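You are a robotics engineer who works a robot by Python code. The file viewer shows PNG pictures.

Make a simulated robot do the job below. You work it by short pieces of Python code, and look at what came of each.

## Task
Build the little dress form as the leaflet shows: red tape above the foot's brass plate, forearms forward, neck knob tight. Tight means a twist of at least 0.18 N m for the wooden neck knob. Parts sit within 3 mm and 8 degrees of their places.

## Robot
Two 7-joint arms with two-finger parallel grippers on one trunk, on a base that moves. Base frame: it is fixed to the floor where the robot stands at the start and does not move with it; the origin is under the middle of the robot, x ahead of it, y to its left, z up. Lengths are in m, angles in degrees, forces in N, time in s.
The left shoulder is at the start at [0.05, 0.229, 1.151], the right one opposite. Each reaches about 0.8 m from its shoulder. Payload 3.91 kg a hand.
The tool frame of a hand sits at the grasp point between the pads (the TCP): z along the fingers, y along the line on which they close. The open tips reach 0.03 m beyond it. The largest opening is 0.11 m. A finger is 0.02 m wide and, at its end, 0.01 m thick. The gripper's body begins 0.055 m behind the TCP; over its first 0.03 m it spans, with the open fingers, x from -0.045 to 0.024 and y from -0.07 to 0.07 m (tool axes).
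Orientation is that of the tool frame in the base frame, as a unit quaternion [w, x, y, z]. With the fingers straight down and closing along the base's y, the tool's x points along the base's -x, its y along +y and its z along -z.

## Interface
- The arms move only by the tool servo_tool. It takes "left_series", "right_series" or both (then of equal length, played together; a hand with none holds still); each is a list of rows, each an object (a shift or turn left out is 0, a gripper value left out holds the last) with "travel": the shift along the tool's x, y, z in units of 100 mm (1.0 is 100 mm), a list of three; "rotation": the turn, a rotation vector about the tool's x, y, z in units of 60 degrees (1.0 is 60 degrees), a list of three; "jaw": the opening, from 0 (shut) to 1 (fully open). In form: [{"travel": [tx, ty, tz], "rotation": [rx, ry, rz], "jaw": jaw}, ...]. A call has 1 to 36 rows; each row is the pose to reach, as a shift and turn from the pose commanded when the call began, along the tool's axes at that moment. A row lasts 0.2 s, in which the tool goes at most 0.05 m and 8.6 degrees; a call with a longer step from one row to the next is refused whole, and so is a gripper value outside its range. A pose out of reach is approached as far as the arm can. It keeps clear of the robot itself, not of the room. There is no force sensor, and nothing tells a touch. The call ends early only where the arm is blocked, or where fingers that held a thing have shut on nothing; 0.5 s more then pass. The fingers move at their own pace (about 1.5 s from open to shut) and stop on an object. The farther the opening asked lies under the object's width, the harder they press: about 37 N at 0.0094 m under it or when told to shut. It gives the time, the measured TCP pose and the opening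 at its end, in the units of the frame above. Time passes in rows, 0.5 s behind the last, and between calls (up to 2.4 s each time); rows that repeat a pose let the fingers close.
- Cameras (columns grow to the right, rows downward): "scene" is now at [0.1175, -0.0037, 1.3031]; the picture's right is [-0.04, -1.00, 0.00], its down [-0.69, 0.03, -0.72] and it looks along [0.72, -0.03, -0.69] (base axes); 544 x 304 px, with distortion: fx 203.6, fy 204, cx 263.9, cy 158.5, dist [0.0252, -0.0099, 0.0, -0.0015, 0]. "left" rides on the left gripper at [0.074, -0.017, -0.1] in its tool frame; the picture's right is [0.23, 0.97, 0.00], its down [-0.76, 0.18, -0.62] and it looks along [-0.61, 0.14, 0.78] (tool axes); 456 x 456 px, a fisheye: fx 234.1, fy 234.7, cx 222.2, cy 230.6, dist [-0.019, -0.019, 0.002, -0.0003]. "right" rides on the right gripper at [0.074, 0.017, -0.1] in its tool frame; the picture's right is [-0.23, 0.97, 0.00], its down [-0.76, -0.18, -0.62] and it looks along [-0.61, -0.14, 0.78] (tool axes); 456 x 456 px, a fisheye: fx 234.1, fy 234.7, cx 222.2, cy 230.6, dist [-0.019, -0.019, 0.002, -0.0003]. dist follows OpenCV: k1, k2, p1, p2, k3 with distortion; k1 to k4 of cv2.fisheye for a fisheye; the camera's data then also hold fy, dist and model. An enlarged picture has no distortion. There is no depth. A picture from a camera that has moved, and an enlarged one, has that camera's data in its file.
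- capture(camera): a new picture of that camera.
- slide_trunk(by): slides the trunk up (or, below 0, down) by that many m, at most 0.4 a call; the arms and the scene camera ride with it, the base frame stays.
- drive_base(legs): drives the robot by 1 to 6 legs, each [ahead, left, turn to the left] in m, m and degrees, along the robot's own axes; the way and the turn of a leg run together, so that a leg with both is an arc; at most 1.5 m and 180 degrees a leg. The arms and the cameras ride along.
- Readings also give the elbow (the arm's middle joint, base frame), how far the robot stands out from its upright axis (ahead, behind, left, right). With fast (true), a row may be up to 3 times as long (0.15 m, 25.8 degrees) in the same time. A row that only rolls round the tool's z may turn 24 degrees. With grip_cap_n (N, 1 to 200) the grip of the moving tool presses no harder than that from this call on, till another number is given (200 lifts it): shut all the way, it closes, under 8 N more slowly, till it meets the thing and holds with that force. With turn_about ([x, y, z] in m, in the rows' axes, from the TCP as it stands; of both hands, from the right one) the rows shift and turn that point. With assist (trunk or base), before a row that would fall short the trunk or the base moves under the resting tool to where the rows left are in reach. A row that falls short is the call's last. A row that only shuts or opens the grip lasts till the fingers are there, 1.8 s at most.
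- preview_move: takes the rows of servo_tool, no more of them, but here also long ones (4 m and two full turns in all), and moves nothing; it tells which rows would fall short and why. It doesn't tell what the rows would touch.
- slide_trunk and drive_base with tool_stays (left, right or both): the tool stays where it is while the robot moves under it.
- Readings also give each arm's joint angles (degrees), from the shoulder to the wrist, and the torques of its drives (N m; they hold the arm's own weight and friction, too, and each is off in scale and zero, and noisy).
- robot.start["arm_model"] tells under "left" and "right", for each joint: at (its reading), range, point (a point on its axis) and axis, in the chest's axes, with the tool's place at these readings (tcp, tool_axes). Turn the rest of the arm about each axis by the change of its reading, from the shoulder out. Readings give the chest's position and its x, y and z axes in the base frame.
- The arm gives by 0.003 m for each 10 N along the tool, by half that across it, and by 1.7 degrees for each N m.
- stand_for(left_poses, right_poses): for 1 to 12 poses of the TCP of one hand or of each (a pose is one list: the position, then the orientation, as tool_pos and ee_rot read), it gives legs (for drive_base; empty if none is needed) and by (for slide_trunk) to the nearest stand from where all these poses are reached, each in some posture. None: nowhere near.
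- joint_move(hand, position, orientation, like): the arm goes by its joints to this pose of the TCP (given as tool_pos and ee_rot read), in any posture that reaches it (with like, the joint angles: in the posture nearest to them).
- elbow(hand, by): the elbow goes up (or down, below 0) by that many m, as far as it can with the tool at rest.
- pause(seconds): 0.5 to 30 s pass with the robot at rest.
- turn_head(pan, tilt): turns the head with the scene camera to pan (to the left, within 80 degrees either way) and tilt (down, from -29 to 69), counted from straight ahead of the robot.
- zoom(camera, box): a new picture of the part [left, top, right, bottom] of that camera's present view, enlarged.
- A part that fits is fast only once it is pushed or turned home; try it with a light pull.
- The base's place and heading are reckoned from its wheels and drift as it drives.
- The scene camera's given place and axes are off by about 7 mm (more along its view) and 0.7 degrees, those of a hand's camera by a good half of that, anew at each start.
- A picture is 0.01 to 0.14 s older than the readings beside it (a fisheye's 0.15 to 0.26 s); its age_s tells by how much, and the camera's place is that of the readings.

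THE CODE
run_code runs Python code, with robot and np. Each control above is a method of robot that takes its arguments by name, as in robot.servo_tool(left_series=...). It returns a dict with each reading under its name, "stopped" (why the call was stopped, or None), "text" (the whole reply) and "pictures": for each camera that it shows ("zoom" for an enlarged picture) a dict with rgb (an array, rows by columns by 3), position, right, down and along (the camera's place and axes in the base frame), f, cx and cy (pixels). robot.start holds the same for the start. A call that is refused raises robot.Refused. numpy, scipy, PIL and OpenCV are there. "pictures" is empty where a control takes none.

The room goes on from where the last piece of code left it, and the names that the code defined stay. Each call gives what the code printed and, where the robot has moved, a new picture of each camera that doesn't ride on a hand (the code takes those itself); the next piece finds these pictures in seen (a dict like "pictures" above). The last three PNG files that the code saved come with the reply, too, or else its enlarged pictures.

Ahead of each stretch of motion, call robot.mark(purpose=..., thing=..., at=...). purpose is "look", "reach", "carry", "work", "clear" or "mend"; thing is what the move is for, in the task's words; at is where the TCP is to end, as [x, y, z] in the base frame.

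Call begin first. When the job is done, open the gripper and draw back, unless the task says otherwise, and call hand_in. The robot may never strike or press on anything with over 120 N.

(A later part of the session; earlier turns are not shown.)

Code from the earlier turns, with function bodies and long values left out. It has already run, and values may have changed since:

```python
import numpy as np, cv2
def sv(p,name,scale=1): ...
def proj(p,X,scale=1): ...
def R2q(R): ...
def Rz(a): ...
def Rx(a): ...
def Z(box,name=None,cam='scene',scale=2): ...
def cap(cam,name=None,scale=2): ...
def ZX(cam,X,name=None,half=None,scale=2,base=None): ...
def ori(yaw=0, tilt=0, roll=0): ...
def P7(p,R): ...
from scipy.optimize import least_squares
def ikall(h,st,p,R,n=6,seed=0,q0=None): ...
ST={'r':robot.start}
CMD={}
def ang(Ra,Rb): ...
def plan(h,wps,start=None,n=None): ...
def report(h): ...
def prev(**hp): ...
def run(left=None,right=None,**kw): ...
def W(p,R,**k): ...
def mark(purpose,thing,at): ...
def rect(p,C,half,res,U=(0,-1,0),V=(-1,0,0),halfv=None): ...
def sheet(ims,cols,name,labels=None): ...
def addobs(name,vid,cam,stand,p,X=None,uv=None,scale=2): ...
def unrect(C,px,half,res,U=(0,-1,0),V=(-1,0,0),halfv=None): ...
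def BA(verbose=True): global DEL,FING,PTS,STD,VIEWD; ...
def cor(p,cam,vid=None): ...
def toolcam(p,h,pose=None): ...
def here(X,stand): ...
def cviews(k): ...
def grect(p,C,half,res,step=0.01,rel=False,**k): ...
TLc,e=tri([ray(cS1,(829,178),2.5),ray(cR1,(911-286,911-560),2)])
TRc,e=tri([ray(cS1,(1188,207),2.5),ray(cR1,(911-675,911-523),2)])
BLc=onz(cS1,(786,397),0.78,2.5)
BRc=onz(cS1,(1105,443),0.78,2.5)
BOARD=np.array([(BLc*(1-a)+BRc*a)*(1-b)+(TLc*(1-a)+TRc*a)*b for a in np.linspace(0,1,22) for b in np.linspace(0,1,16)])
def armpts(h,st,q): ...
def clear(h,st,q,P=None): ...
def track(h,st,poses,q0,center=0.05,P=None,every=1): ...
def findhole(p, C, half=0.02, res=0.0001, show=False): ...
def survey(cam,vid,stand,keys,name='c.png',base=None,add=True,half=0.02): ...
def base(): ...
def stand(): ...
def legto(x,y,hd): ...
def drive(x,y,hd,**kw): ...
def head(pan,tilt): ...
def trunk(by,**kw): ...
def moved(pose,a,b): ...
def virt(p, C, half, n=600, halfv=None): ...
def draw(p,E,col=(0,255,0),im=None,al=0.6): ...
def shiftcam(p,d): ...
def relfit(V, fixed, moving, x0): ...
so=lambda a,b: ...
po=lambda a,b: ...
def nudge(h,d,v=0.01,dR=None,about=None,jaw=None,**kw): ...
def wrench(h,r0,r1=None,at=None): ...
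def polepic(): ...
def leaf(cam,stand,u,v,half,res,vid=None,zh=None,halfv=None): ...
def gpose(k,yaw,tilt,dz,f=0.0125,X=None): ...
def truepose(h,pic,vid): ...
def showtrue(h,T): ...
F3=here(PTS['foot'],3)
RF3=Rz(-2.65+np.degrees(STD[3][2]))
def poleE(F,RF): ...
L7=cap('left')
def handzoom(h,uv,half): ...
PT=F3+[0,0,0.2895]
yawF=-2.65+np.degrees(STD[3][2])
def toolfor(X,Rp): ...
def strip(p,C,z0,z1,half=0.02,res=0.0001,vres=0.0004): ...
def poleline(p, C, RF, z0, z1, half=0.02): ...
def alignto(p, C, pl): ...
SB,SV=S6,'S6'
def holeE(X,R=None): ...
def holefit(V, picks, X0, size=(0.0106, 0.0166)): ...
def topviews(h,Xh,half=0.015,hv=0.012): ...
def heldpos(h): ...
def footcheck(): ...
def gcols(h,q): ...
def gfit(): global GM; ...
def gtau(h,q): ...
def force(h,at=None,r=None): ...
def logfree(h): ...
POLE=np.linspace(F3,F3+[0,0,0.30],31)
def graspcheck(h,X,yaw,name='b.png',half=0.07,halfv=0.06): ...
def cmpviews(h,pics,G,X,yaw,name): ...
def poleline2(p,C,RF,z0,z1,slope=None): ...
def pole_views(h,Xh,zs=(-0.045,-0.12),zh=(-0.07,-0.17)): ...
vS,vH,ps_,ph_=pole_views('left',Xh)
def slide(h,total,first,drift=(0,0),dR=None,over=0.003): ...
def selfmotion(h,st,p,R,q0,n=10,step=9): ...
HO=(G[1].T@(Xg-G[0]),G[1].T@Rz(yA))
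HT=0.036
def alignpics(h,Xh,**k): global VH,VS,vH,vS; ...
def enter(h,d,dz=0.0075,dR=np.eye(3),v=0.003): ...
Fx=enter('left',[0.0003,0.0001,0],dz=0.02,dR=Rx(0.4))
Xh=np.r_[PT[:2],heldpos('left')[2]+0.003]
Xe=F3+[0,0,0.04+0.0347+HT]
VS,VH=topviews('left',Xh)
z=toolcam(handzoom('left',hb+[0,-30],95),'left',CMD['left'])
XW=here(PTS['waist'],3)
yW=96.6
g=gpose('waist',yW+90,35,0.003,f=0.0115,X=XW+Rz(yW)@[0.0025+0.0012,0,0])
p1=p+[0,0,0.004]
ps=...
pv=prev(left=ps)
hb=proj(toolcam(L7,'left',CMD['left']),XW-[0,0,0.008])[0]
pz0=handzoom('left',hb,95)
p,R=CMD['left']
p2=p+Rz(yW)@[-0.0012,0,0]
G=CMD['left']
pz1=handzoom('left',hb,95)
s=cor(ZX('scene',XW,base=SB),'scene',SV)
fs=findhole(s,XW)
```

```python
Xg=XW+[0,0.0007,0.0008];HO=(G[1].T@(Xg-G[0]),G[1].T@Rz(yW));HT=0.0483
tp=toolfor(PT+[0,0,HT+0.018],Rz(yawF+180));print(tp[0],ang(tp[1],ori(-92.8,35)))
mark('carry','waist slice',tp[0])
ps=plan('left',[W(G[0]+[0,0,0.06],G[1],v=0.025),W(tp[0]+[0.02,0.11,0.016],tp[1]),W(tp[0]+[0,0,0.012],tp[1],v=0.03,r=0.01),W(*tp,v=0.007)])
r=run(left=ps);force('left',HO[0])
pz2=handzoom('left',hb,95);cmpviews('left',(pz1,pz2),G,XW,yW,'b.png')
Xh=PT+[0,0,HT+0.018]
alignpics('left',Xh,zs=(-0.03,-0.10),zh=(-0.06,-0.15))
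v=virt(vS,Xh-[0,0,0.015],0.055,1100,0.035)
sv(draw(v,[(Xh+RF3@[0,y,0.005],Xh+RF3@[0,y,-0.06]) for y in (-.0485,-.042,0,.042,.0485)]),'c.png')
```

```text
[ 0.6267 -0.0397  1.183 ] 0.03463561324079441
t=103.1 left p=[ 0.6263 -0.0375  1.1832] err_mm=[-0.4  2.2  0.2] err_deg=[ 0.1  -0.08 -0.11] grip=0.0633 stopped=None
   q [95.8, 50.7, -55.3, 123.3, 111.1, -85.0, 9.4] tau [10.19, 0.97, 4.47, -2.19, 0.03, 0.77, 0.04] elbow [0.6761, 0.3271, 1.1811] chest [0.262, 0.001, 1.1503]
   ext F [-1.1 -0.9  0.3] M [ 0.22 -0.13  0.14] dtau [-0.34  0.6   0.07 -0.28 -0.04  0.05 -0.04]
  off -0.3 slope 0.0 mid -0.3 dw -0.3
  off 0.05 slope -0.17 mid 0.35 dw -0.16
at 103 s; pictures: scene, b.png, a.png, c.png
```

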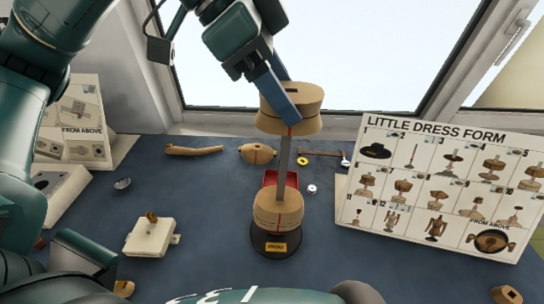

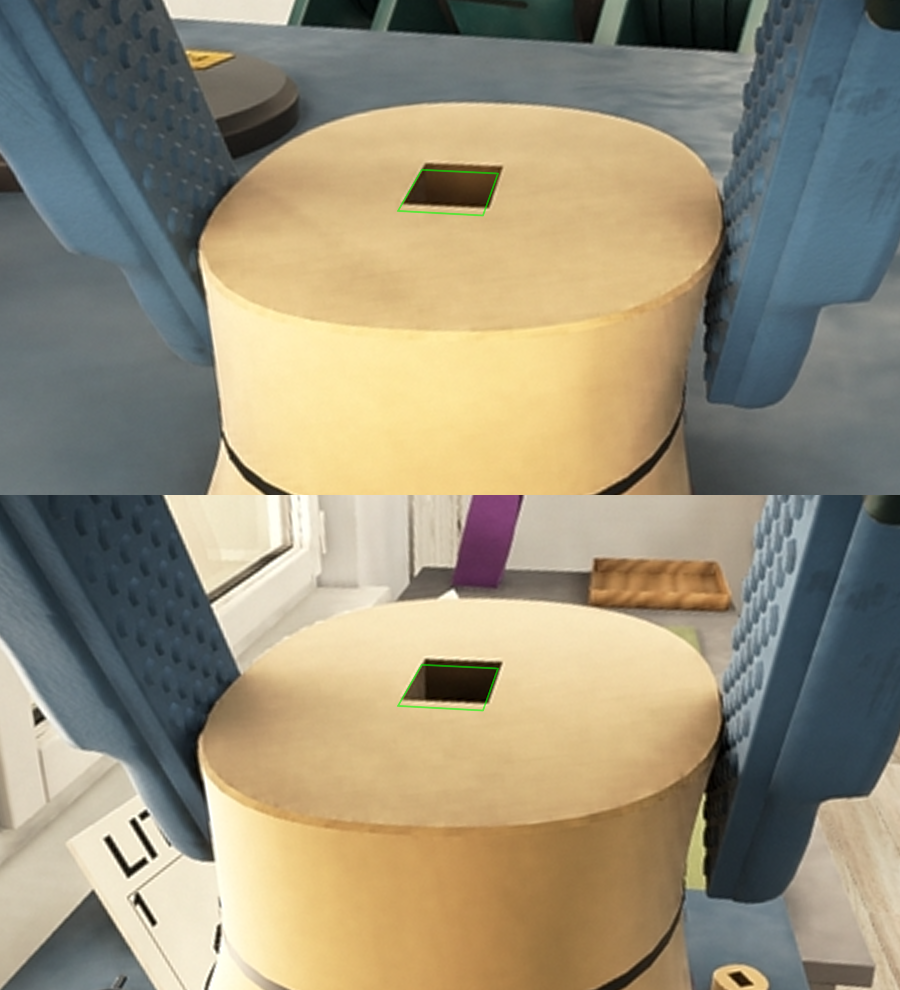

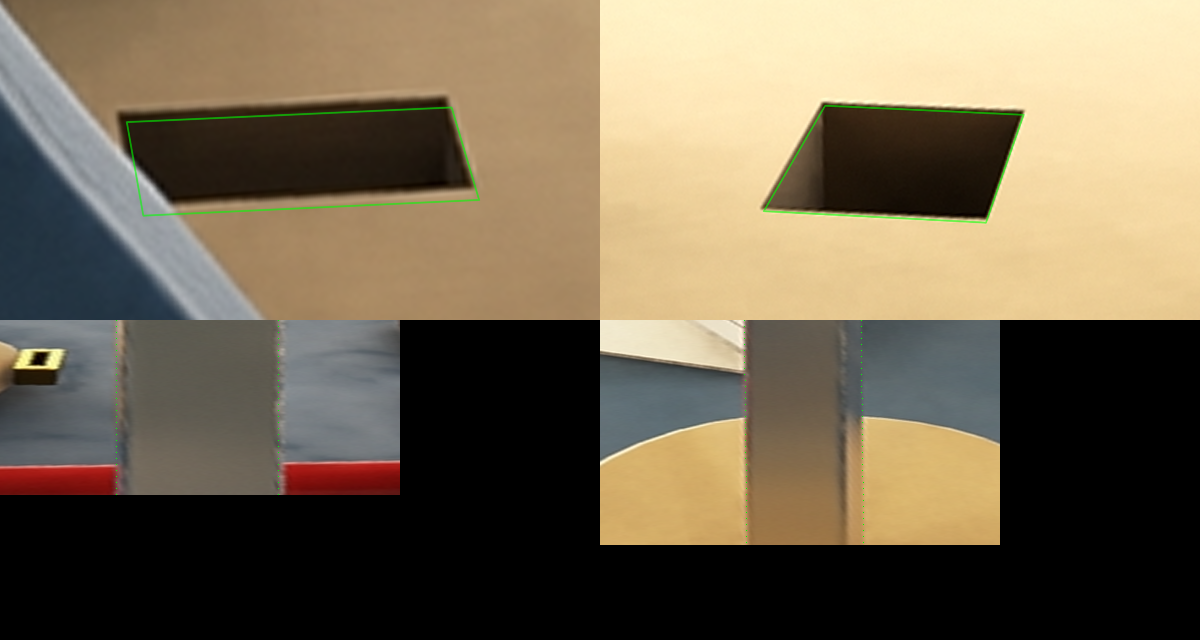

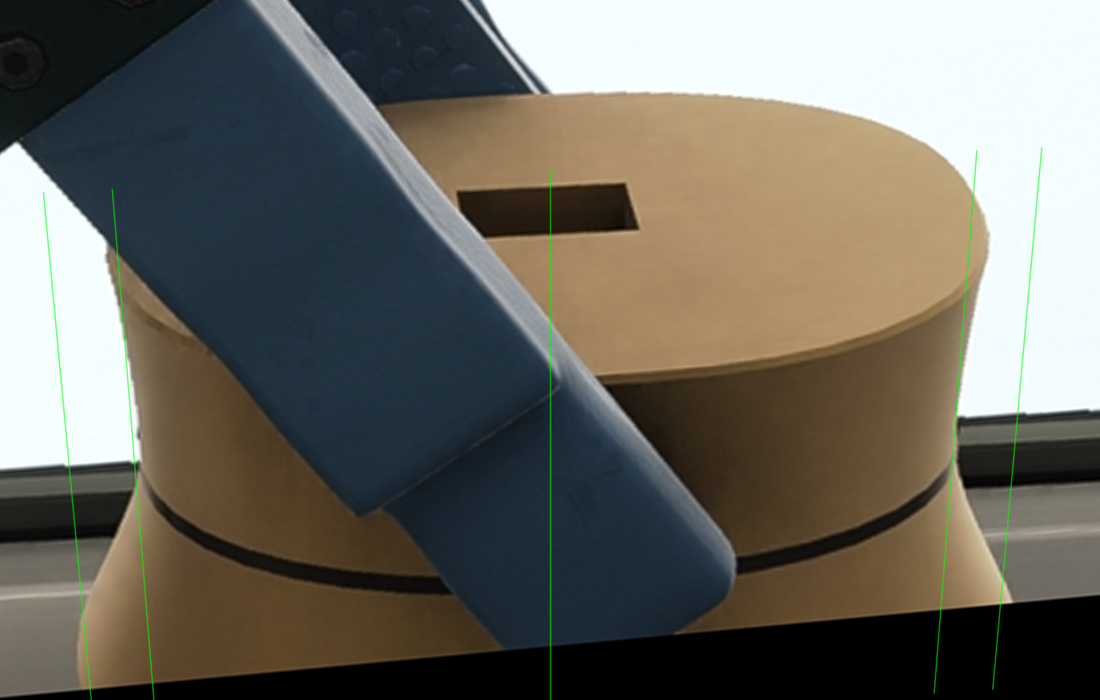

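```python
logfree('left');gfit()
Fx=enter('left',[-0.0003,-0.0004,0],dz=0.023)
if abs(Fx[2])<3:
    total=0.2495-0.0347-0.036-0.0045
    mark('carry','waist slice',CMD['left'][0]-[0,0,total])
    slide('left',total,0.05,drift=(0.0003,0.0003),over=0.005)
Xh=np.r_[PT[:2],heldpos('left')[2]+0.003];print(Xh-F3);Xe=F3+[0,0,0.04+0.0347+0.036+HT];VS,VH=topviews('left',Xe)
sheet([draw(VS,holeE(Xe)),draw(VH,holeE(Xe))]+footcheck(),2,'a.png')
z=toolcam(handzoom('left',hb+[0,-30],95),'left',CMD['left']);sv(virt(z,Xh-[0,0,0.04],0.07,900,0.06),'b.png')
```

```text
masses [2.569  0.6817 1.1897] rms 0.860188910929207
t=104.8 left p=[ 0.6264 -0.0394  1.1598] err_mm=[ 0.   0.7 -0.2] err_deg=[ 0.1  -0.08 -0.11] grip=0.0633 stopped=None
   q [92.6, 52.2, -56.2, 126.3, 108.5, -82.5, 9.2] tau [10.08, 0.97, 4.93, -1.55, 0.19, 0.8, 0.03] elbow [0.6729, 0.3304, 1.1729] chest [0.262, 0.0011, 1.1503]
   ext F [ 0.5 -1.3 -0.2] M [ 0.22 -0.01  0.05] dtau [-0.26  0.24  0.45  0.23  0.12  0.07 -0.05]
t=106.4 left p=[ 0.6254 -0.0405  1.11  ] err_mm=[-1.  -0.4 -0. ] err_deg=[ 0.1  -0.08 -0.11] grip=0.0633 stopped=None
   q [87.1, 55.1, -60.5, 131.0, 102.3, -76.6, 8.0] tau [10.25, 1.16, 4.71, -1.14, 0.07, 0.72, 0.11] elbow [0.667, 0.3452, 1.1518] chest [0.2609, 0.001, 1.1518]
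   ext F [ 0.3 -0.  -0.2] M [-0.03  0.04 -0.07] dtau [ 0.16 -0.03  0.05  0.07 -0.01 -0.01  0.03]
t=108.5 left p=[ 0.6254 -0.0383  0.9858] err_mm=[-1.3  1.5  5.1] err_deg=[-0.34 -0.51 -0.15] grip=0.0633 stopped=None
   q [69.2, 59.7, -69.9, 136.3, 81.2, -63.7, 4.4] tau [5.5, 2.8, 1.09, 0.46, 0.36, -0.25, 0.05] elbow [0.6459, 0.3674, 1.099] chest [0.2616, 0.0012, 1.152]
   ext F [-0.5  2.2 12.1] M [ 0.1  -0.19  0.17] dtau [-3.85 -0.04 -3.69 -0.72  0.24 -0.98 -0.03]
[0.     0.     0.1565]
at 109 s; pictures: scene, a.png, b.png
```

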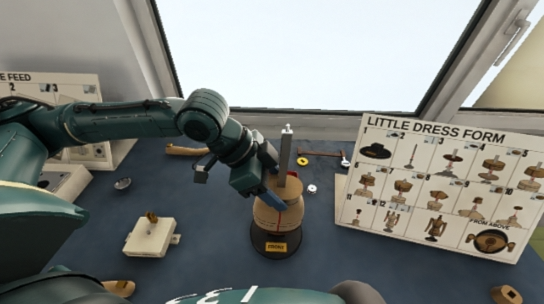

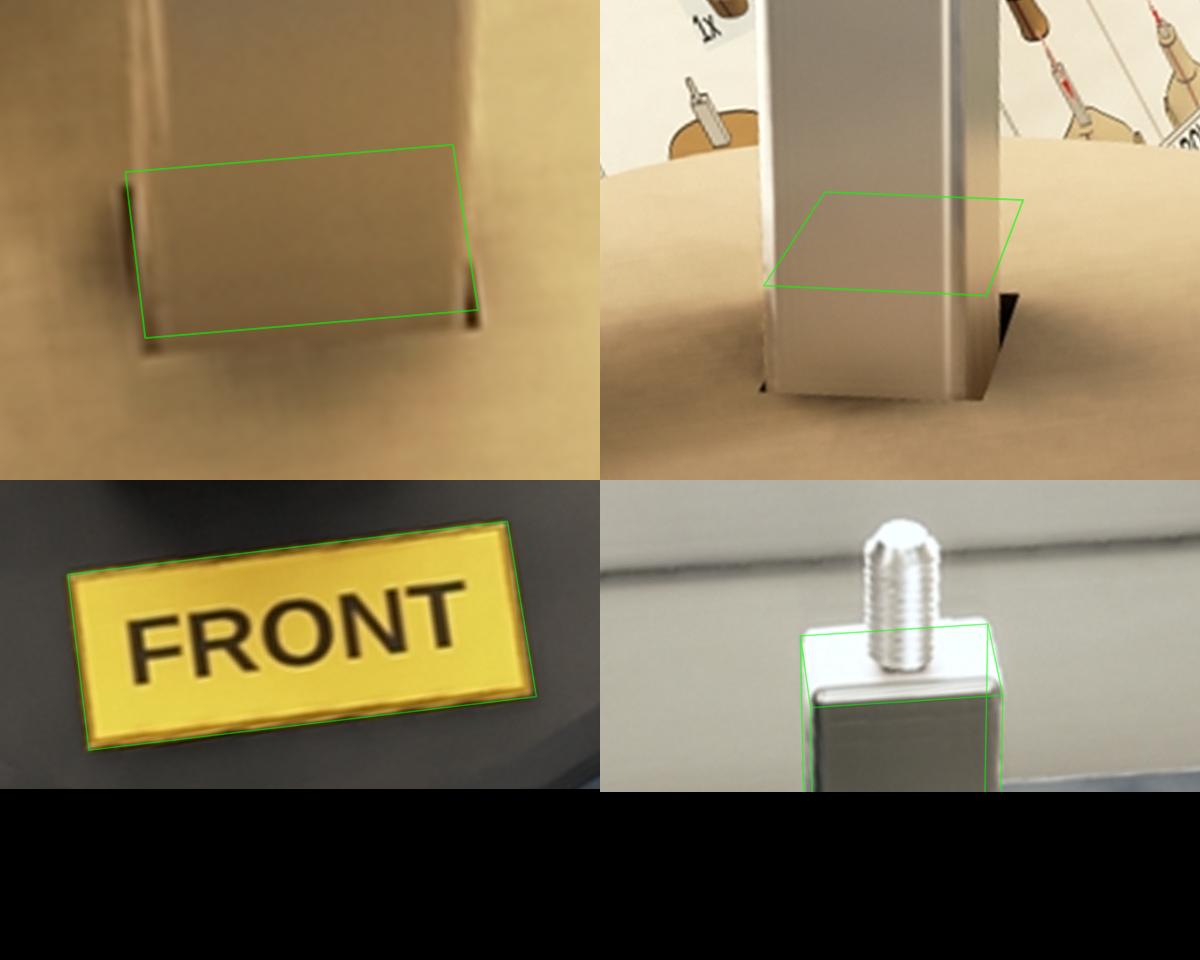

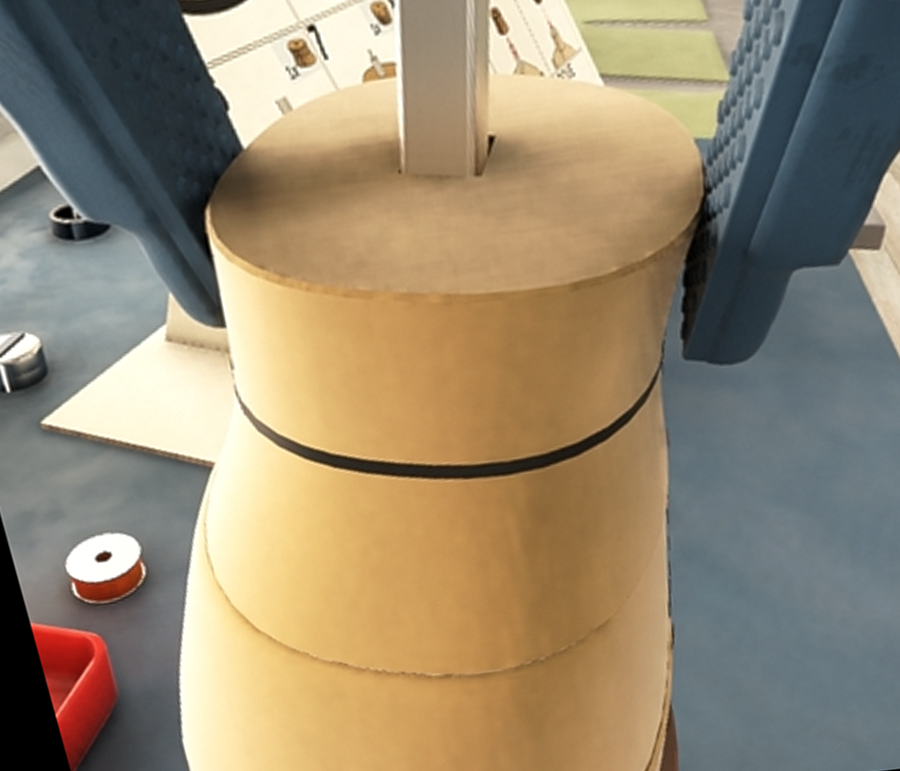

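```python
yC=12.9
gC=(PTS['chest']+Rz(yC)@[0.005,0.010,0.0],ori(yC+90,-30));print(gC[0],gC[1][:,2])
qR=ST['r']['right_joint angles']
for st in [(0.225,-0.35,50,1.28),(0.225,-0.42,50,1.28),(0.225,-0.42,60,1.28),(0.22,-0.5,55,1.28),(0.235,-0.38,40,1.28)]:
    print(st)
    try: _=selfmotion('right',st,*gC,[60,50,-85,50,-90,70,87],n=2,step=10)
    except Exception as e: print(e)
r=robot.stand_for(right_poses=[P7(*gC)]);print(r['text'])
```

```text
[ 0.9049 -0.6012  0.8285] [ 0.1116 -0.4874 -0.866 ]
(0.225, -0.35, 50, 1.28)
[  69.   74. -128.   65. -100.   51.  134.] [ 0.71 -0.58  1.23] 0.054
[  58.   76. -113.   65. -105.   54.  133.] [ 0.71 -0.59  1.22] 0.05
[  47.   76.  -97.   65. -109.   57.  132.] [ 0.7  -0.6   1.21] 0.047
[  35.   76.  -81.   65. -113.   60.  131.] [ 0.7  -0.61  1.21] 0.042
[  24.   75.  -66.   65. -116.   63.  129.] [ 0.69 -0.61  1.2 ] 0.037
(0.225, -0.42, 50, 1.28)
[  71.   67. -128.   65. -100.   57.  139.] [ 0.73 -0.62  1.23] 0.06
[  62.   70. -112.   65. -106.   61.  138.] [ 0.72 -0.63  1.21] 0.055
[  51.   70.  -97.   65. -111.   65.  137.] [ 0.71 -0.64  1.2 ] 0.05
[  41.   70.  -81.   65. -116.   68.  135.] [ 0.7  -0.65  1.19] 0.044
[  30.   69.  -65.   65. -122.   71.  133.] [ 0.7  -0.66  1.17] 0.036
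(0.225, -0.42, 60, 1.28)
[  68.   80. -130.   70. -100.   51.  141.] [ 0.74 -0.59  1.24] 0.066
[  55.   82. -114.   70. -103.   53.  141.] [ 0.74 -0.6   1.24] 0.064
[  43.   82.  -99.   70. -105.   55.  140.] [ 0.73 -0.61  1.23] 0.063
[  30.   82.  -84.   70. -107.   57.  140.] [ 0.73 -0.61  1.23] 0.061
[  17.   82.  -69.   70. -109.   59.  139.] [ 0.72 -0.62  1.22] 0.059
(0.22, -0.5, 55, 1.28)
[  72.   65. -128.   64.  -97.   60.  143.] [ 0.74 -0.64  1.22] 0.065
[  63.   67. -112.   64. -104.   64.  142.] [ 0.73 -0.65  1.21] 0.062
[  52.   68.  -96.   64. -110.   68.  141.] [ 0.73 -0.66  1.2 ] 0.057
[  42.   68.  -80.   64. -115.   72.  139.] [ 0.72 -0.67  1.18] 0.051
[  32.   67.  -65.   64. -121.   76.  137.] [ 0.71 -0.68  1.17] 0.043
(0.235, -0.38, 40, 1.28)
[  73.   58. -128.   61. -101.   58.  135.] [ 0.71 -0.61  1.22] 0.052
[  65.   61. -113.   61. -108.   63.  134.] [ 0.7  -0.63  1.2 ] 0.046
[  56.   62.  -97.   61. -115.   67.  132.] [ 0.69 -0.64  1.19] 0.038
[  47.   62.  -81.   61. -122.   71.  130.] [ 0.68 -0.65  1.17] 0.028
[  38.   60.  -66.   61. -129.   75.  127.] [ 0.67 -0.65  1.15] 0.017
legs: [[0.075, -0.3, 0.0], [0.0, 0.0, 60.0]]
by: -0.1
at 109 s; pictures: scene
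```

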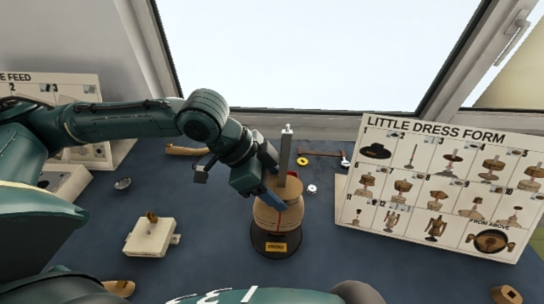

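```python
stC=(0.212,-0.42,60,1.28)
preC=(gC[0]+[-0.01,0.01,0.31],gC[1])
s=ikall('right',stC,*preC,n=1,q0=[80,80,-90,80,-100,80,140]);print(s)
p,R=CMD['left'];p1=p+[0,0,0.005]
parkL=(np.array([0.80,0.12,1.02]),ori(-98,45))
ps=[(p1,R,0.09)]*2+plan('left',[W(p1+[0.004,0.085,0.005],R,r=0.03,jaw=0.11),W(*parkL,jaw=0.11)],start=(p1,R))
pv=prev(left=ps)
if s and 'every row' in pv['text']:
    mark('clear','waist slice',parkL[0]);r=run(left=ps);logfree('left')
    w=moved(preC,stC,stand());print(w[0])
    mark('reach','chest slice',w[0])
    try:
        r=robot.joint_move(hand='right',position=[float(x) for x in w[0]],orientation=R2q(w[1]),like=[float(x) for x in s[0][1]]);ST['r']=r;CMD['right']=w;report('right');logfree('right')
    except robot.Refused as e: print('refused',e)
ZX('scene',F3+[0,0,0.12],'a.png',base=SB,half=75)
```

```text
[(23.77639278405583, array([ 16., 123., -49.,  96., -85.,  77., 125.]), array([ 0.65, -0.65,  1.43]))]
{'left': 10} every row is in reach
t=111.1 left p=[0.8031 0.123  1.0215] err_mm=[3.1 3.  1.5] err_deg=[-0.13 -0.07 -0.05] grip=0.1096 stopped=None
   q [68.7, 78.2, -64.3, 98.1, 125.1, -71.2, -61.6] tau [8.87, 4.65, 6.35, 0.8, 0.83, 0.34, 0.06] elbow [0.586, 0.4392, 1.1305] chest [0.2618, -0.0003, 1.1508]
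[ 0.1829 -0.6993  1.0093]
t=117.0 right p=[ 0.1823 -0.6994  1.0101] err_mm=[-0.6 -0.1  0.8] err_deg=[ 0.12 -0.18  0.07] grip=0.1101 stopped=None
   q [15.6, 123.1, -48.2, 95.6, -84.2, 77.3, 125.1] tau [3.86, 16.24, 1.65, -2.9, -0.6, 0.31, 0.06] elbow [0.0903, -0.4685, 1.3045] chest [0.2618, -0.0002, 1.151]
at 117 s; pictures: scene, a.png
```

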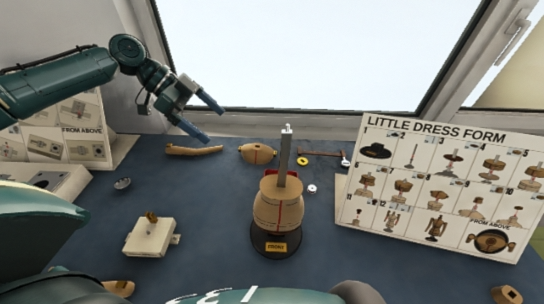

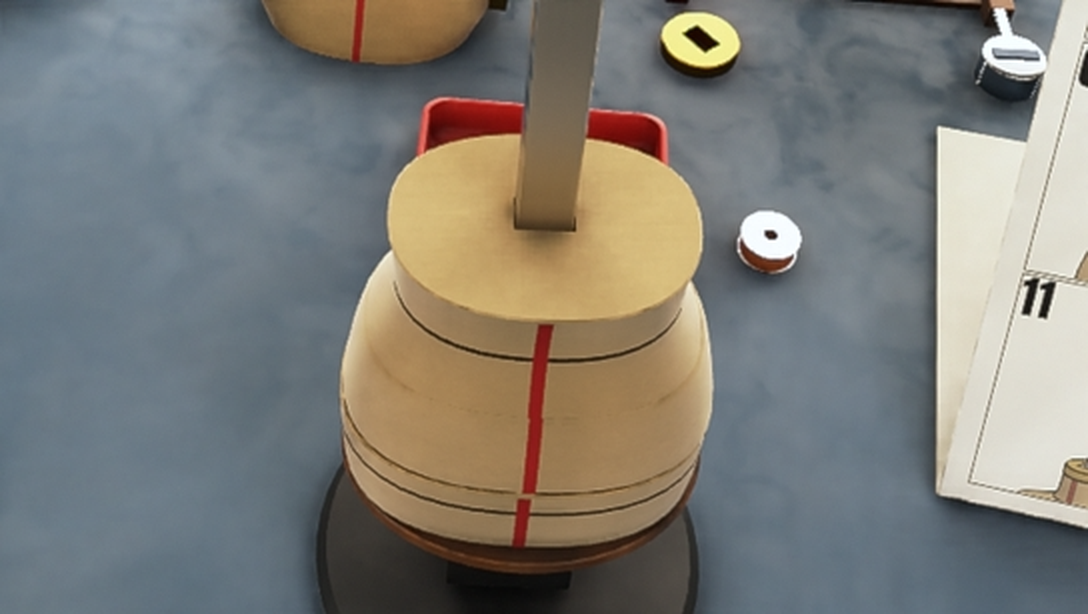

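```python
def arcstates(leg,z,n=10):
    b=base();out=[]
    for t in np.linspace(0,1,n+1):
        th=np.radians(leg[2])*t;d=np.array(leg[:2])*t
        if abs(th)>1e-6: d=np.array([[np.sin(th),-(1-np.cos(th))],[1-np.cos(th),np.sin(th)]])/th@d
        d=Rz(b[2])[:2,:2]@d;out.append((b[0]+d[0],b[1]+d[1],b[2]+leg[2]*t,z))
    return out
def sweep(tgt,z):
    worst=1
    for st in arcstates(legto(*tgt),z):
        L=[]
        for h in ('left','right'):
            q=ST['r'][h+'_joint angles'];p,R,_=armpts(h,st,q);P=np.r_[BOARD,POLE]
            c=min(min(clear(h,st,q,P).values()),np.linalg.norm(P-p,axis=1).min()-0.07);worst=min(worst,c);L+=[p.round(2),round(c,3)]
        print(np.round(st,2),*L)
    return worst
x,y,_=here([stC[0],stC[1],0],3)
if sweep((x,y,60),1.278)>0.025:
    mark('reach','chest slice',preC[0])
    trunk(0.127)
    r=drive(x,y,60)
    head(-30,46)
    S9=cap('scene','a.png',2.5);R9=cap('right');sv(R9['rgb'][::-1,::-1],'b.png',2);L9=cap('left');sv(L9['rgb'][::-1,::-1],'c.png',2)
```

```text
[  0.26   0.   -22.6    1.28] [0.81 0.12 1.15] 0.18 [ 0.19 -0.7   1.14] 0.409
[  0.23  -0.03 -14.34   1.28] [0.75 0.17 1.15] 0.18 [ 0.26 -0.74  1.14] 0.37
[ 0.21 -0.07 -6.08  1.28] [0.69 0.2  1.15] 0.19 [ 0.33 -0.76  1.14] 0.312
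[ 0.18 -0.11  2.18  1.28] [0.62 0.23 1.15] 0.208 [ 0.41 -0.78  1.14] 0.253
[ 0.17 -0.16 10.44  1.28] [0.56 0.24 1.15] 0.232 [ 0.48 -0.79  1.14] 0.191
[ 0.16 -0.2  18.7   1.28] [0.49 0.25 1.15] 0.261 [ 0.56 -0.78  1.14] 0.131
[ 0.16 -0.25 26.96  1.28] [0.42 0.24 1.15] 0.293 [ 0.64 -0.76  1.14] 0.079
[ 0.16 -0.29 35.22  1.28] [0.35 0.23 1.15] 0.327 [ 0.71 -0.73  1.14] 0.052
[ 0.17 -0.34 43.48  1.28] [0.28 0.2  1.15] 0.361 [ 0.78 -0.69  1.14] 0.064
[ 0.19 -0.38 51.74  1.28] [0.22 0.17 1.15] 0.395 [ 0.84 -0.65  1.14] 0.103
[ 0.22 -0.42 60.    1.28] [0.16 0.13 1.15] 0.429 [ 0.9  -0.59  1.14] 0.138
trunk [0.2627, 0.001, 1.1999] the arm was blocked (the scanner: something stands in the trunk's way); the commanded pose is now the measured one
t=119.5 left p=[0.8023 0.1235 1.0714] err_mm=[1.4 2.3 2.5] err_deg=[-0.02  0.02 -0.  ] grip=0.1096 stopped=the arm was blocked (the scanner: something stands in the trunk's way); the commanded pose is now the measured one
   q [69.0, 78.2, -64.5, 98.2, 125.1, -71.2, -61.3] tau [9.77, 5.04, 6.22, 0.96, 0.75, 0.34, 0.11] elbow [0.5825, 0.4382, 1.1767] chest [0.2627, 0.001, 1.1999]
t=119.5 right p=[ 0.1824 -0.699   1.0589] err_mm=[-1.5 -0.9  0.7] err_deg=[ 0.26 -0.16  0.15] grip=0.1101 stopped=the arm was blocked (the scanner: something stands in the trunk's way); the commanded pose is now the measured one
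   q [15.3, 123.4, -48.0, 95.5, -83.9, 77.2, 124.9] tau [3.78, 16.45, 2.02, -3.09, -0.59, 0.39, 0.05] elbow [0.0913, -0.4672, 1.3579] chest [0.2627, 0.001, 1.1999]
leg [-0.19830402282255594, -0.41928978275563394, 82.6] -> [ 0.2103 -0.4239 59.8   ] None
t=123.9 left p=[0.1587 0.1262 1.0699] err_mm=[-1.8  1.7  1.5] err_deg=[0.11 0.02 0.  ] grip=0.1096 stopped=None
   q [69.0, 78.2, -64.4, 98.2, 125.1, -71.2, -61.3] tau [9.7, 4.04, 6.19, 0.56, 0.74, 0.36, 0.09] elbow [-0.1829, -0.051, 1.1751] chest [0.2117, -0.4246, 1.1994]
t=123.9 right p=[ 0.8953 -0.5909  1.0592] err_mm=[0.1 0.3 1.6] err_deg=[0.26 0.22 0.28] grip=0.1101 stopped=None
   q [15.3, 123.4, -48.0, 95.4, -83.8, 77.3, 124.7] tau [3.46, 16.27, 1.94, -3.04, -0.64, 0.3, 0.07] elbow [0.6537, -0.6528, 1.3508] chest [0.2117, -0.4246, 1.1994]
head [-30.1, 46.1]
at 125 s; pictures: scene, a.png, b.png, c.png
```

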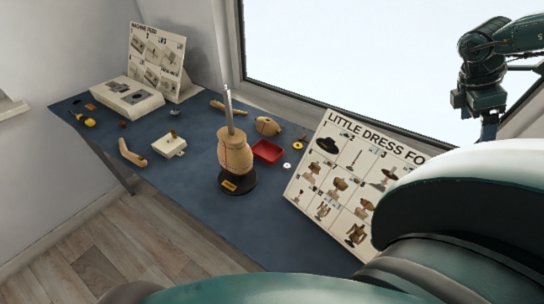

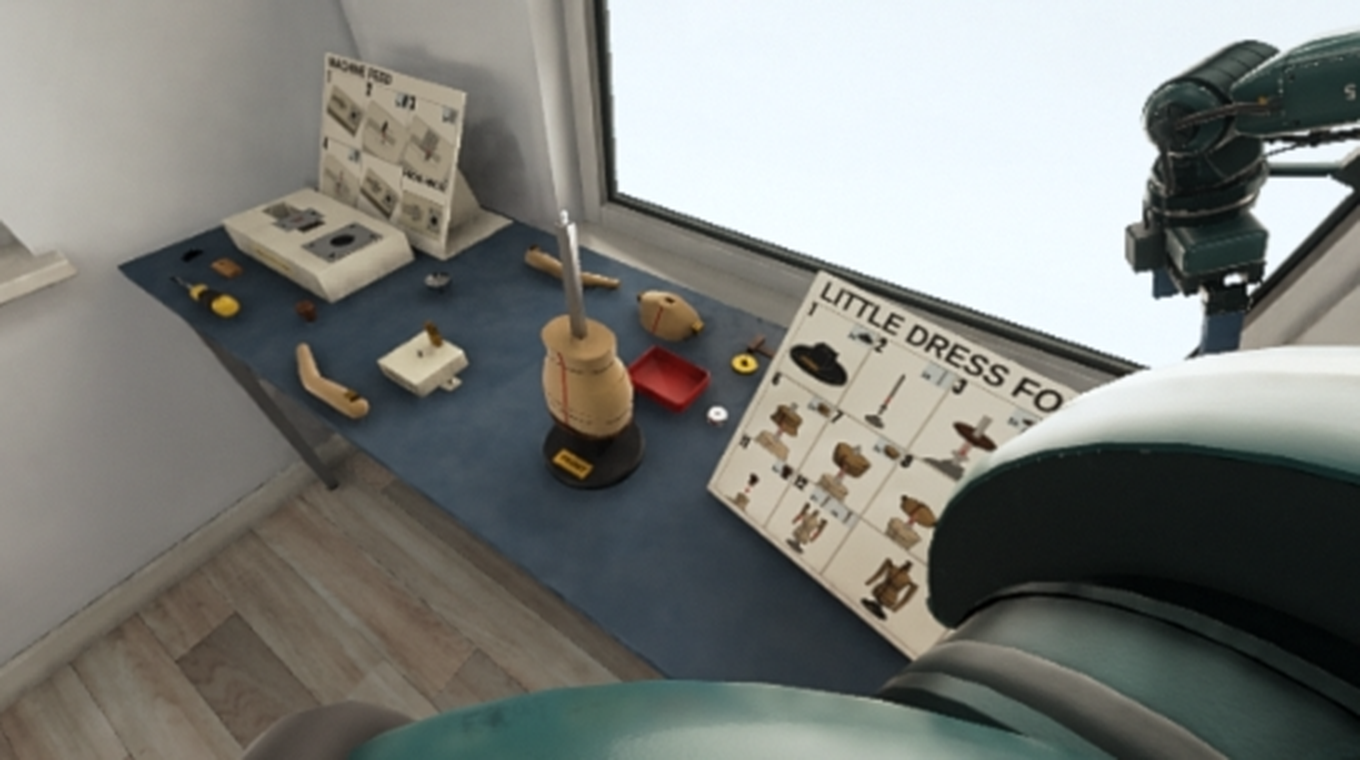

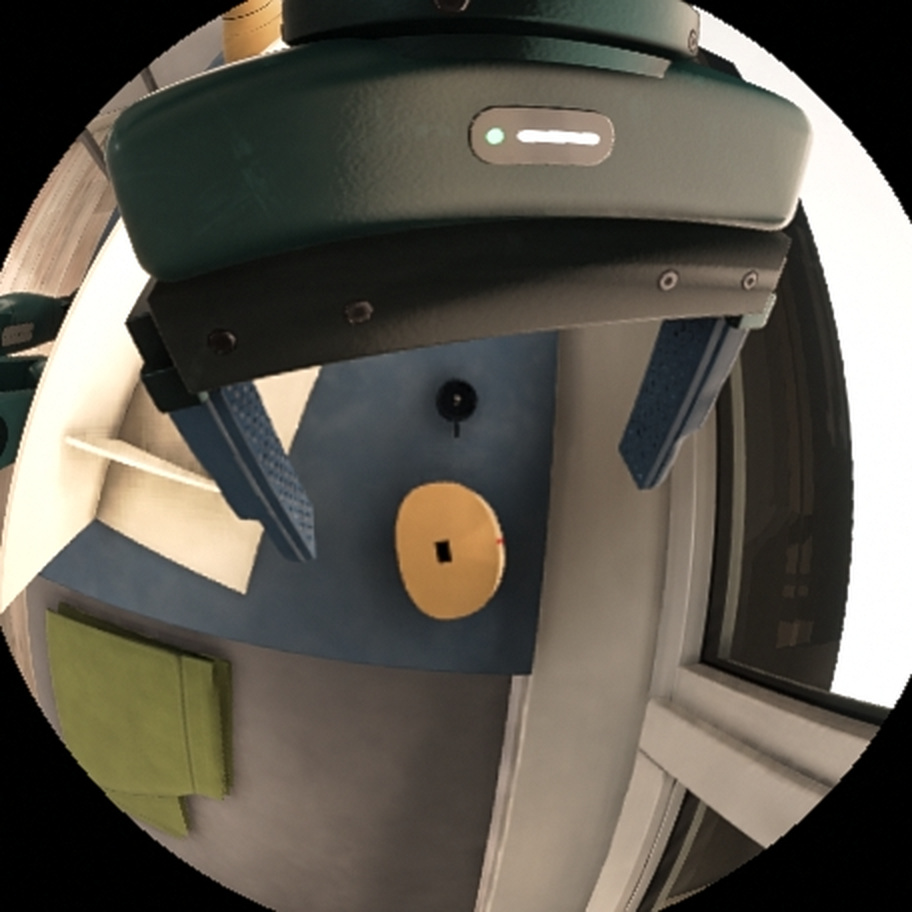

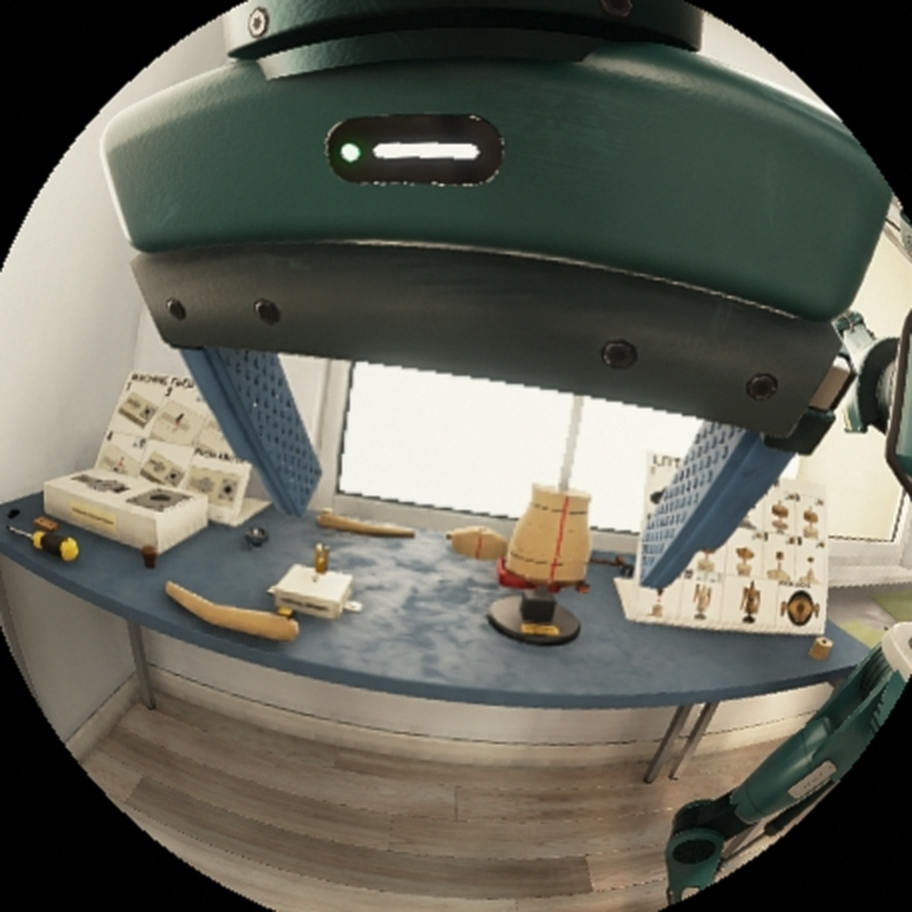

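```python
STD[4]=STD[3]
o=survey('scene','S9',4,['sh','washer'],base=S9,half=0.035)
def findfront(p,C,half=0.05,res=0.00015):
    im=rect(p,C,half,res).astype(np.float32);g=cv2.GaussianBlur(im[...,0]-im[...,2],(0,0),1.5);n=len(g)
    m=(g>0.5*np.percentile(g[n//3:-n//3,n//3:-n//3],90)+3).astype(np.uint8)
    cs=cv2.findContours(m,cv2.RETR_EXTERNAL,cv2.CHAIN_APPROX_NONE)[0];A=0.052*0.0222/res**2
    c=min(cs,key=lambda c:abs(cv2.contourArea(c)-A))[:,0].astype(float);(cx,cy),(w,h),a=cv2.minAreaRect(c.astype(np.float32))
    def f(x):
        d=(c-x[:2])@np.array([[np.cos(x[4]),-np.sin(x[4])],[np.sin(x[4]),np.cos(x[4])]]);return np.maximum(np.abs(d[:,0])-x[2]/2,np.abs(d[:,1])-x[3]/2)
    s=least_squares(f,[cx,cy,w,h,np.radians(a)],loss='soft_l1');cx,cy,w,h,a=s.x;a=np.degrees(a);B=cv2.boxPoints(((cx,cy),(w,h),a))
    im=im.astype(np.uint8);cv2.polylines(im,[np.round(B).astype(np.int32)],True,(0,255,0),1)
    if w<h: w,h,a=h,w,a+90
    P={('frF' if b[1]<cy else 'frN')+('L' if b[0]<cx else 'R'):unrect(C,b,half,res) for b in B}
    return dict(c=unrect(C,(cx,cy),half,res),yaw=(-a+90)%180-90,size=np.array([w,h])*res*1e3,P=P,im=im,rms=float(np.sqrt(np.mean(s.fun**2))*res*1e3))
def surveyfront(cam,vid,stand,base,add=True):
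    C=here(np.mean([PTS[k] for k in ('frNL','frNR','frFR','frFL')],0),stand);p=ZX(cam,C,base=base);pc=cor(p,cam);f=findfront(pc,C)
    print('front d',((f['c']-C)*1e3).round(1),round(f['yaw'],2),f['size'].round(1),round(f['rms'],2))
    if add and f['rms']<0.3 and abs(f['size'][0]-52)<1.5 and abs(f['size'][1]-22.2)<1.5:
        for k,X in f['P'].items(): addobs(k,vid,cam,stand,p,uv=proj(pc,X)[0],scale=1)
    return f
f=surveyfront('scene','S9',4,S9)
o=survey('right','R9',4,['chest'],base=R9,half=0.03)
BA(1);print(PTS['chest'],here(PTS['chest'],4))
c=[here(x,4) for x in (BLc,BRc,TRc,TLc)]
z=cor(Z([270,90,450,280]),'scene','S9');z2=dict(z);sv(draw(z,list(zip(c,c[1:]+c[:1]))),'a.png',2)
XC=here(PTS['chest'],4);yC=o['chest']['yaw'];Rk=Rz(yC)
sv(grect(cor(ZX('right',XC,base=R9,half=50),'right','R9'),XC,0.065,0.0002,0.01,rel=True,halfv=0.06,U=Rk@[0,-1,0],V=Rk@[-1,0,0]),'b.png')
T=truepose('right',R9,'R9');showtrue('right',T)
z=cor(ZX('left',[0.35,-0.5,0.8],base=L9,half=70),'left');sv(virt(z,[0.35,-0.5,0.78],0.25,800),'c.png')
print(ST['r']['trunk travel left (down, up)'])
```

```text
sh [ 0.9273 -0.0149  0.8267] d [  6.6 -17.6   0. ] yaw -11.7 [16.5 10.5] 0.07 True
washer [ 0.8905 -0.1758  0.7882] d [  3.4 -17.    0. ] yaw -55.9 [16.4 10.5] 0.11 True
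front d [  5.8 -11.    0. ] -3.81 [51.7 21.8] 0.1
chest [ 0.8993 -0.6339  0.8285] d [ -6.2 -17.8   0. ] yaw 11.5 [16.8 10.8] 0.03 True
scene [-0.1 -2.9 -0.3] [-0.88  0.22 -0.6 ] +- [1.2 1.2 1.2] [0.11 0.11 0.09]
left [-0.8  2.8  2. ] [-0.06  0.37  0.2 ] +- [0.4 0.6 0.9] [0.15 0.13 0.11]
right [ 4.2 -4.1 -4.6] [ 0.26 -0.04  0.17] +- [0.5 0.6 0.8] [0.16 0.14 0.11]
finger [-0.2111  0.826  -0.0647] cost 26.91814053011844 max fing 1.1 {0: array([-0.,  0.,  0.]), 1: array([0.31, 1.17, 0.42]), 2: array([ 4.94, -8.09, -0.43]), 3: array([ 5.11, -3.08, -0.18]), 4: array([ 10.81, -14.83,  -1.32])}
big []
[ 0.902  -0.6125  0.8284] [ 0.8998 -0.6337  0.8284]
true-cmd mm [ 0.  -0.1  1.1] deg [0.22 0.2  0.31]
[-0.419, 0.084]
at 125 s; pictures: a.png, b.png, c.png
```

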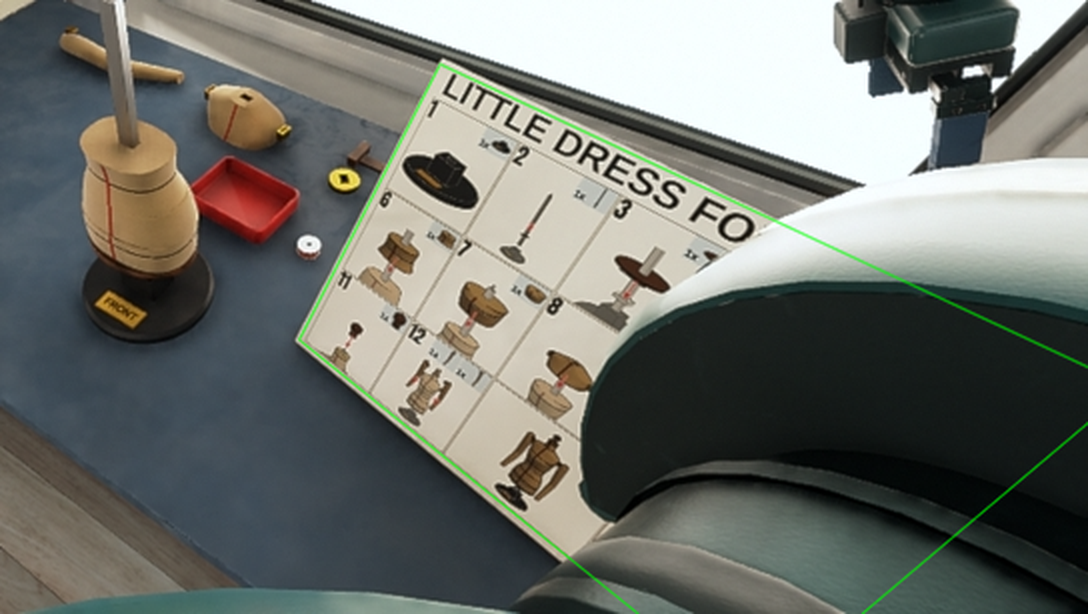

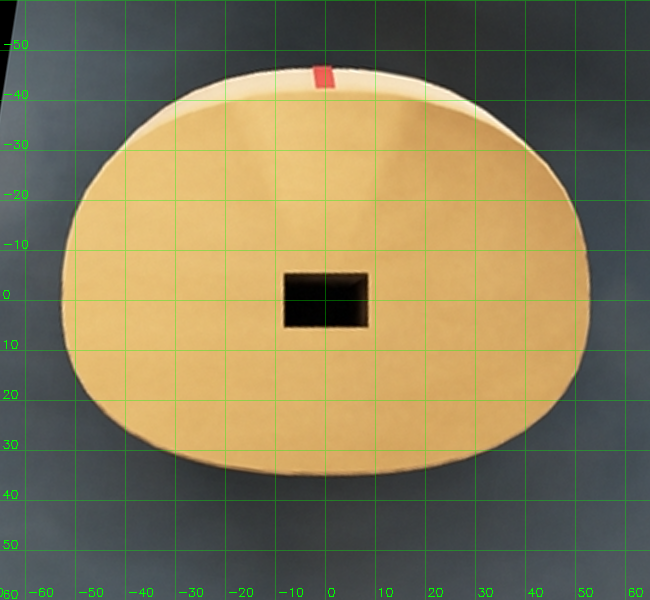

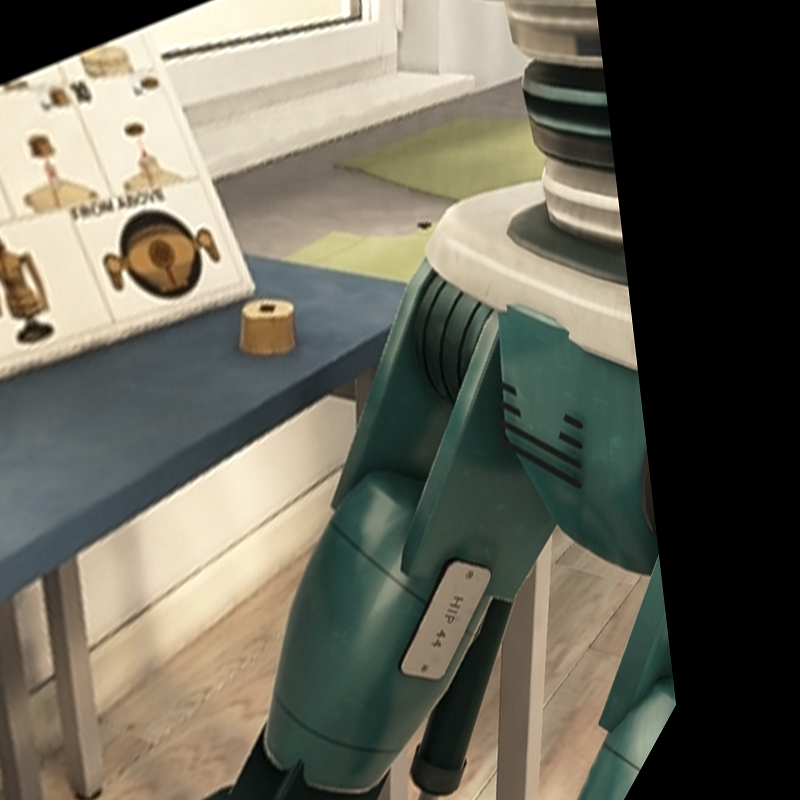

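```python
CMD['right']=T
BOARD0=BOARD.copy();BOARD=np.array([here(x,4) for x in BOARD0])
gC=(XC+Rz(yC)@[0.0068,0.0105,0.002],ori(yC+90,-30))
mark('reach','chest slice',gC[0])
r=trunk(0.075,tool_stays='right')
ps=plan('right',[W(gC[0]+[0,0,0.06],gC[1],v=0.035),W(*gC,v=0.018)])
qs=track('right',stand(),ps,ST['r']['right_joint angles'],every=2,center=0.002)
pv=prev(right=ps)
```

```text
trunk [0.2116, -0.4249, 1.1994] the arm was blocked (the scanner: something stands in the trunk's way); the commanded pose is now the measured one
t=126.1 left p=[0.1582 0.1255 1.0721] err_mm=[-2.3  1.1  3.7] err_deg=[-0.06 -0.07  0.07] grip=0.1096 stopped=the arm was blocked (the scanner: something stands in the trunk's way); the commanded pose is now the measured one
   q [69.2, 78.2, -64.3, 98.2, 125.1, -71.5, -61.0] tau [9.78, 4.03, 6.28, 0.82, 0.76, 0.32, 0.14] elbow [-0.1824, -0.052, 1.1808] chest [0.2116, -0.4249, 1.1994]
t=126.1 right p=[ 0.8953 -0.5909  1.0593] err_mm=[0.1 0.4 0.6] err_deg=[ 0.04  0.03 -0.03] grip=0.1101 stopped=the arm was blocked (the scanner: something stands in the trunk's way); the commanded pose is now the measured one
   q [15.3, 123.4, -48.0, 95.4, -83.8, 77.3, 124.7] tau [3.08, 15.94, 1.71, -3.01, -0.65, 0.33, 0.07] elbow [0.6537, -0.6528, 1.3508] chest [0.2116, -0.4249, 1.1994]
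0 [ 0.896  -0.5938  1.0446] [ 14. 122. -48.  95. -85.  76. 126.] err 0.0 0.0 el [ 0.66 -0.65  1.35] clr 0.137
2 [ 0.8993 -0.6051  0.9828] [ 12. 116. -53.  93. -89.  70. 130.] err 0.0 0.0 el [ 0.67 -0.65  1.32] clr 0.122
4 [ 0.9029 -0.6173  0.9155] [  9. 107. -55.  88. -94.  65. 133.] err 0.0 0.0 el [ 0.69 -0.65  1.28] clr 0.093
6 [ 0.9043 -0.6218  0.8702] [  7. 101. -56.  83. -98.  62. 135.] err 0.0 0.0 el [ 0.7  -0.65  1.24] clr 0.071
8 [ 0.9044 -0.622   0.8378] [   6.   96.  -56.   80. -101.   62.  135.] err 0.0 0.0 el [ 0.71 -0.64  1.21] clr 0.055
9 [ 0.9044 -0.622   0.8304] [   6.   94.  -56.   79. -102.   62.  135.] err 0.0 0.0 el [ 0.71 -0.64  1.21] clr 0.051
{'right': 10} every row is in reach
at 126 s; pictures: scene
```

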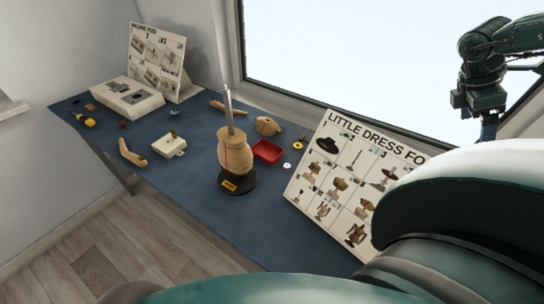

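```python
r=run(right=plan('right',[W(gC[0]+[0,0,0.065],gC[1],v=0.035)]));cl=clear('right',stand(),r['right_joint angles']);print(cl);logfree('right')
f=findhole(toolcam(ZX('right',XC),'right',CMD['right']),XC);print(f['c']-XC,f['yaw'],f['size'])
if not r['stopped'] and min(cl.values())>0.06 and np.linalg.norm(f['c']-XC)<0.005:
    gC=(gC[0]+f['c']-XC,gC[1]);XC=f['c']
    r=run(right=plan('right',[W(*gC,v=0.018)]));print(clear('right',stand(),r['right_joint angles']));force('right')
R10=cap('right');sv(R10['rgb'][::-1,::-1],'a.png',1.5)
hbR=proj(toolcam(R10,'right',CMD['right']),XC)[0]
pz0=handzoom('right',hbR,105)
sv(grect(toolcam(pz0,'right',CMD['right']),XC,0.065,0.0002,0.01,rel=True,halfv=0.07,U=Rk@[0,-1,0],V=Rk@[-1,0,0]),'b.png')
```

```text
t=127.9 right p=[ 0.9051 -0.6219  0.8969] err_mm=[0.7 0.1 1.5] err_deg=[-0.06 -0.03  0.06] grip=0.1101 stopped=None
   q [7.7, 105.2, -56.5, 86.3, -95.1, 62.7, 133.9] tau [3.06, 18.27, 1.65, -2.3, -0.48, 0.49, 0.07] elbow [0.6985, -0.6434, 1.2662] chest [0.2116, -0.4249, 1.1994]
{'up': np.float64(0.158), 'fore': np.float64(0.084), 'wr': np.float64(0.11), 'cam': np.float64(0.149)}
[-0.0006 -0.0006  0.    ] 11.325124142194312 [16.5837 10.6343]
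t=129.5 right p=[ 0.9039 -0.6241  0.8308] err_mm=[ 0.1 -1.4  0.4] err_deg=[-0.06 -0.03  0.06] grip=0.1101 stopped=None
   q [5.6, 95.2, -56.0, 79.5, -101.3, 60.7, 136.2] tau [4.13, 18.04, 1.36, -1.95, -0.61, 0.44, 0.1] elbow [0.7117, -0.6425, 1.2144] chest [0.2117, -0.4248, 1.1994]
{'up': np.float64(0.109), 'fore': np.float64(0.051), 'wr': np.float64(0.115), 'cam': np.float64(0.155)}
   ext F [ 3.   1.2 -5.3] M [-0.32  0.47 -0.27] dtau [-0.19  2.66  0.01  0.24 -0.21  0.2   0.04]
at 130 s; pictures: scene, a.png, b.png
```

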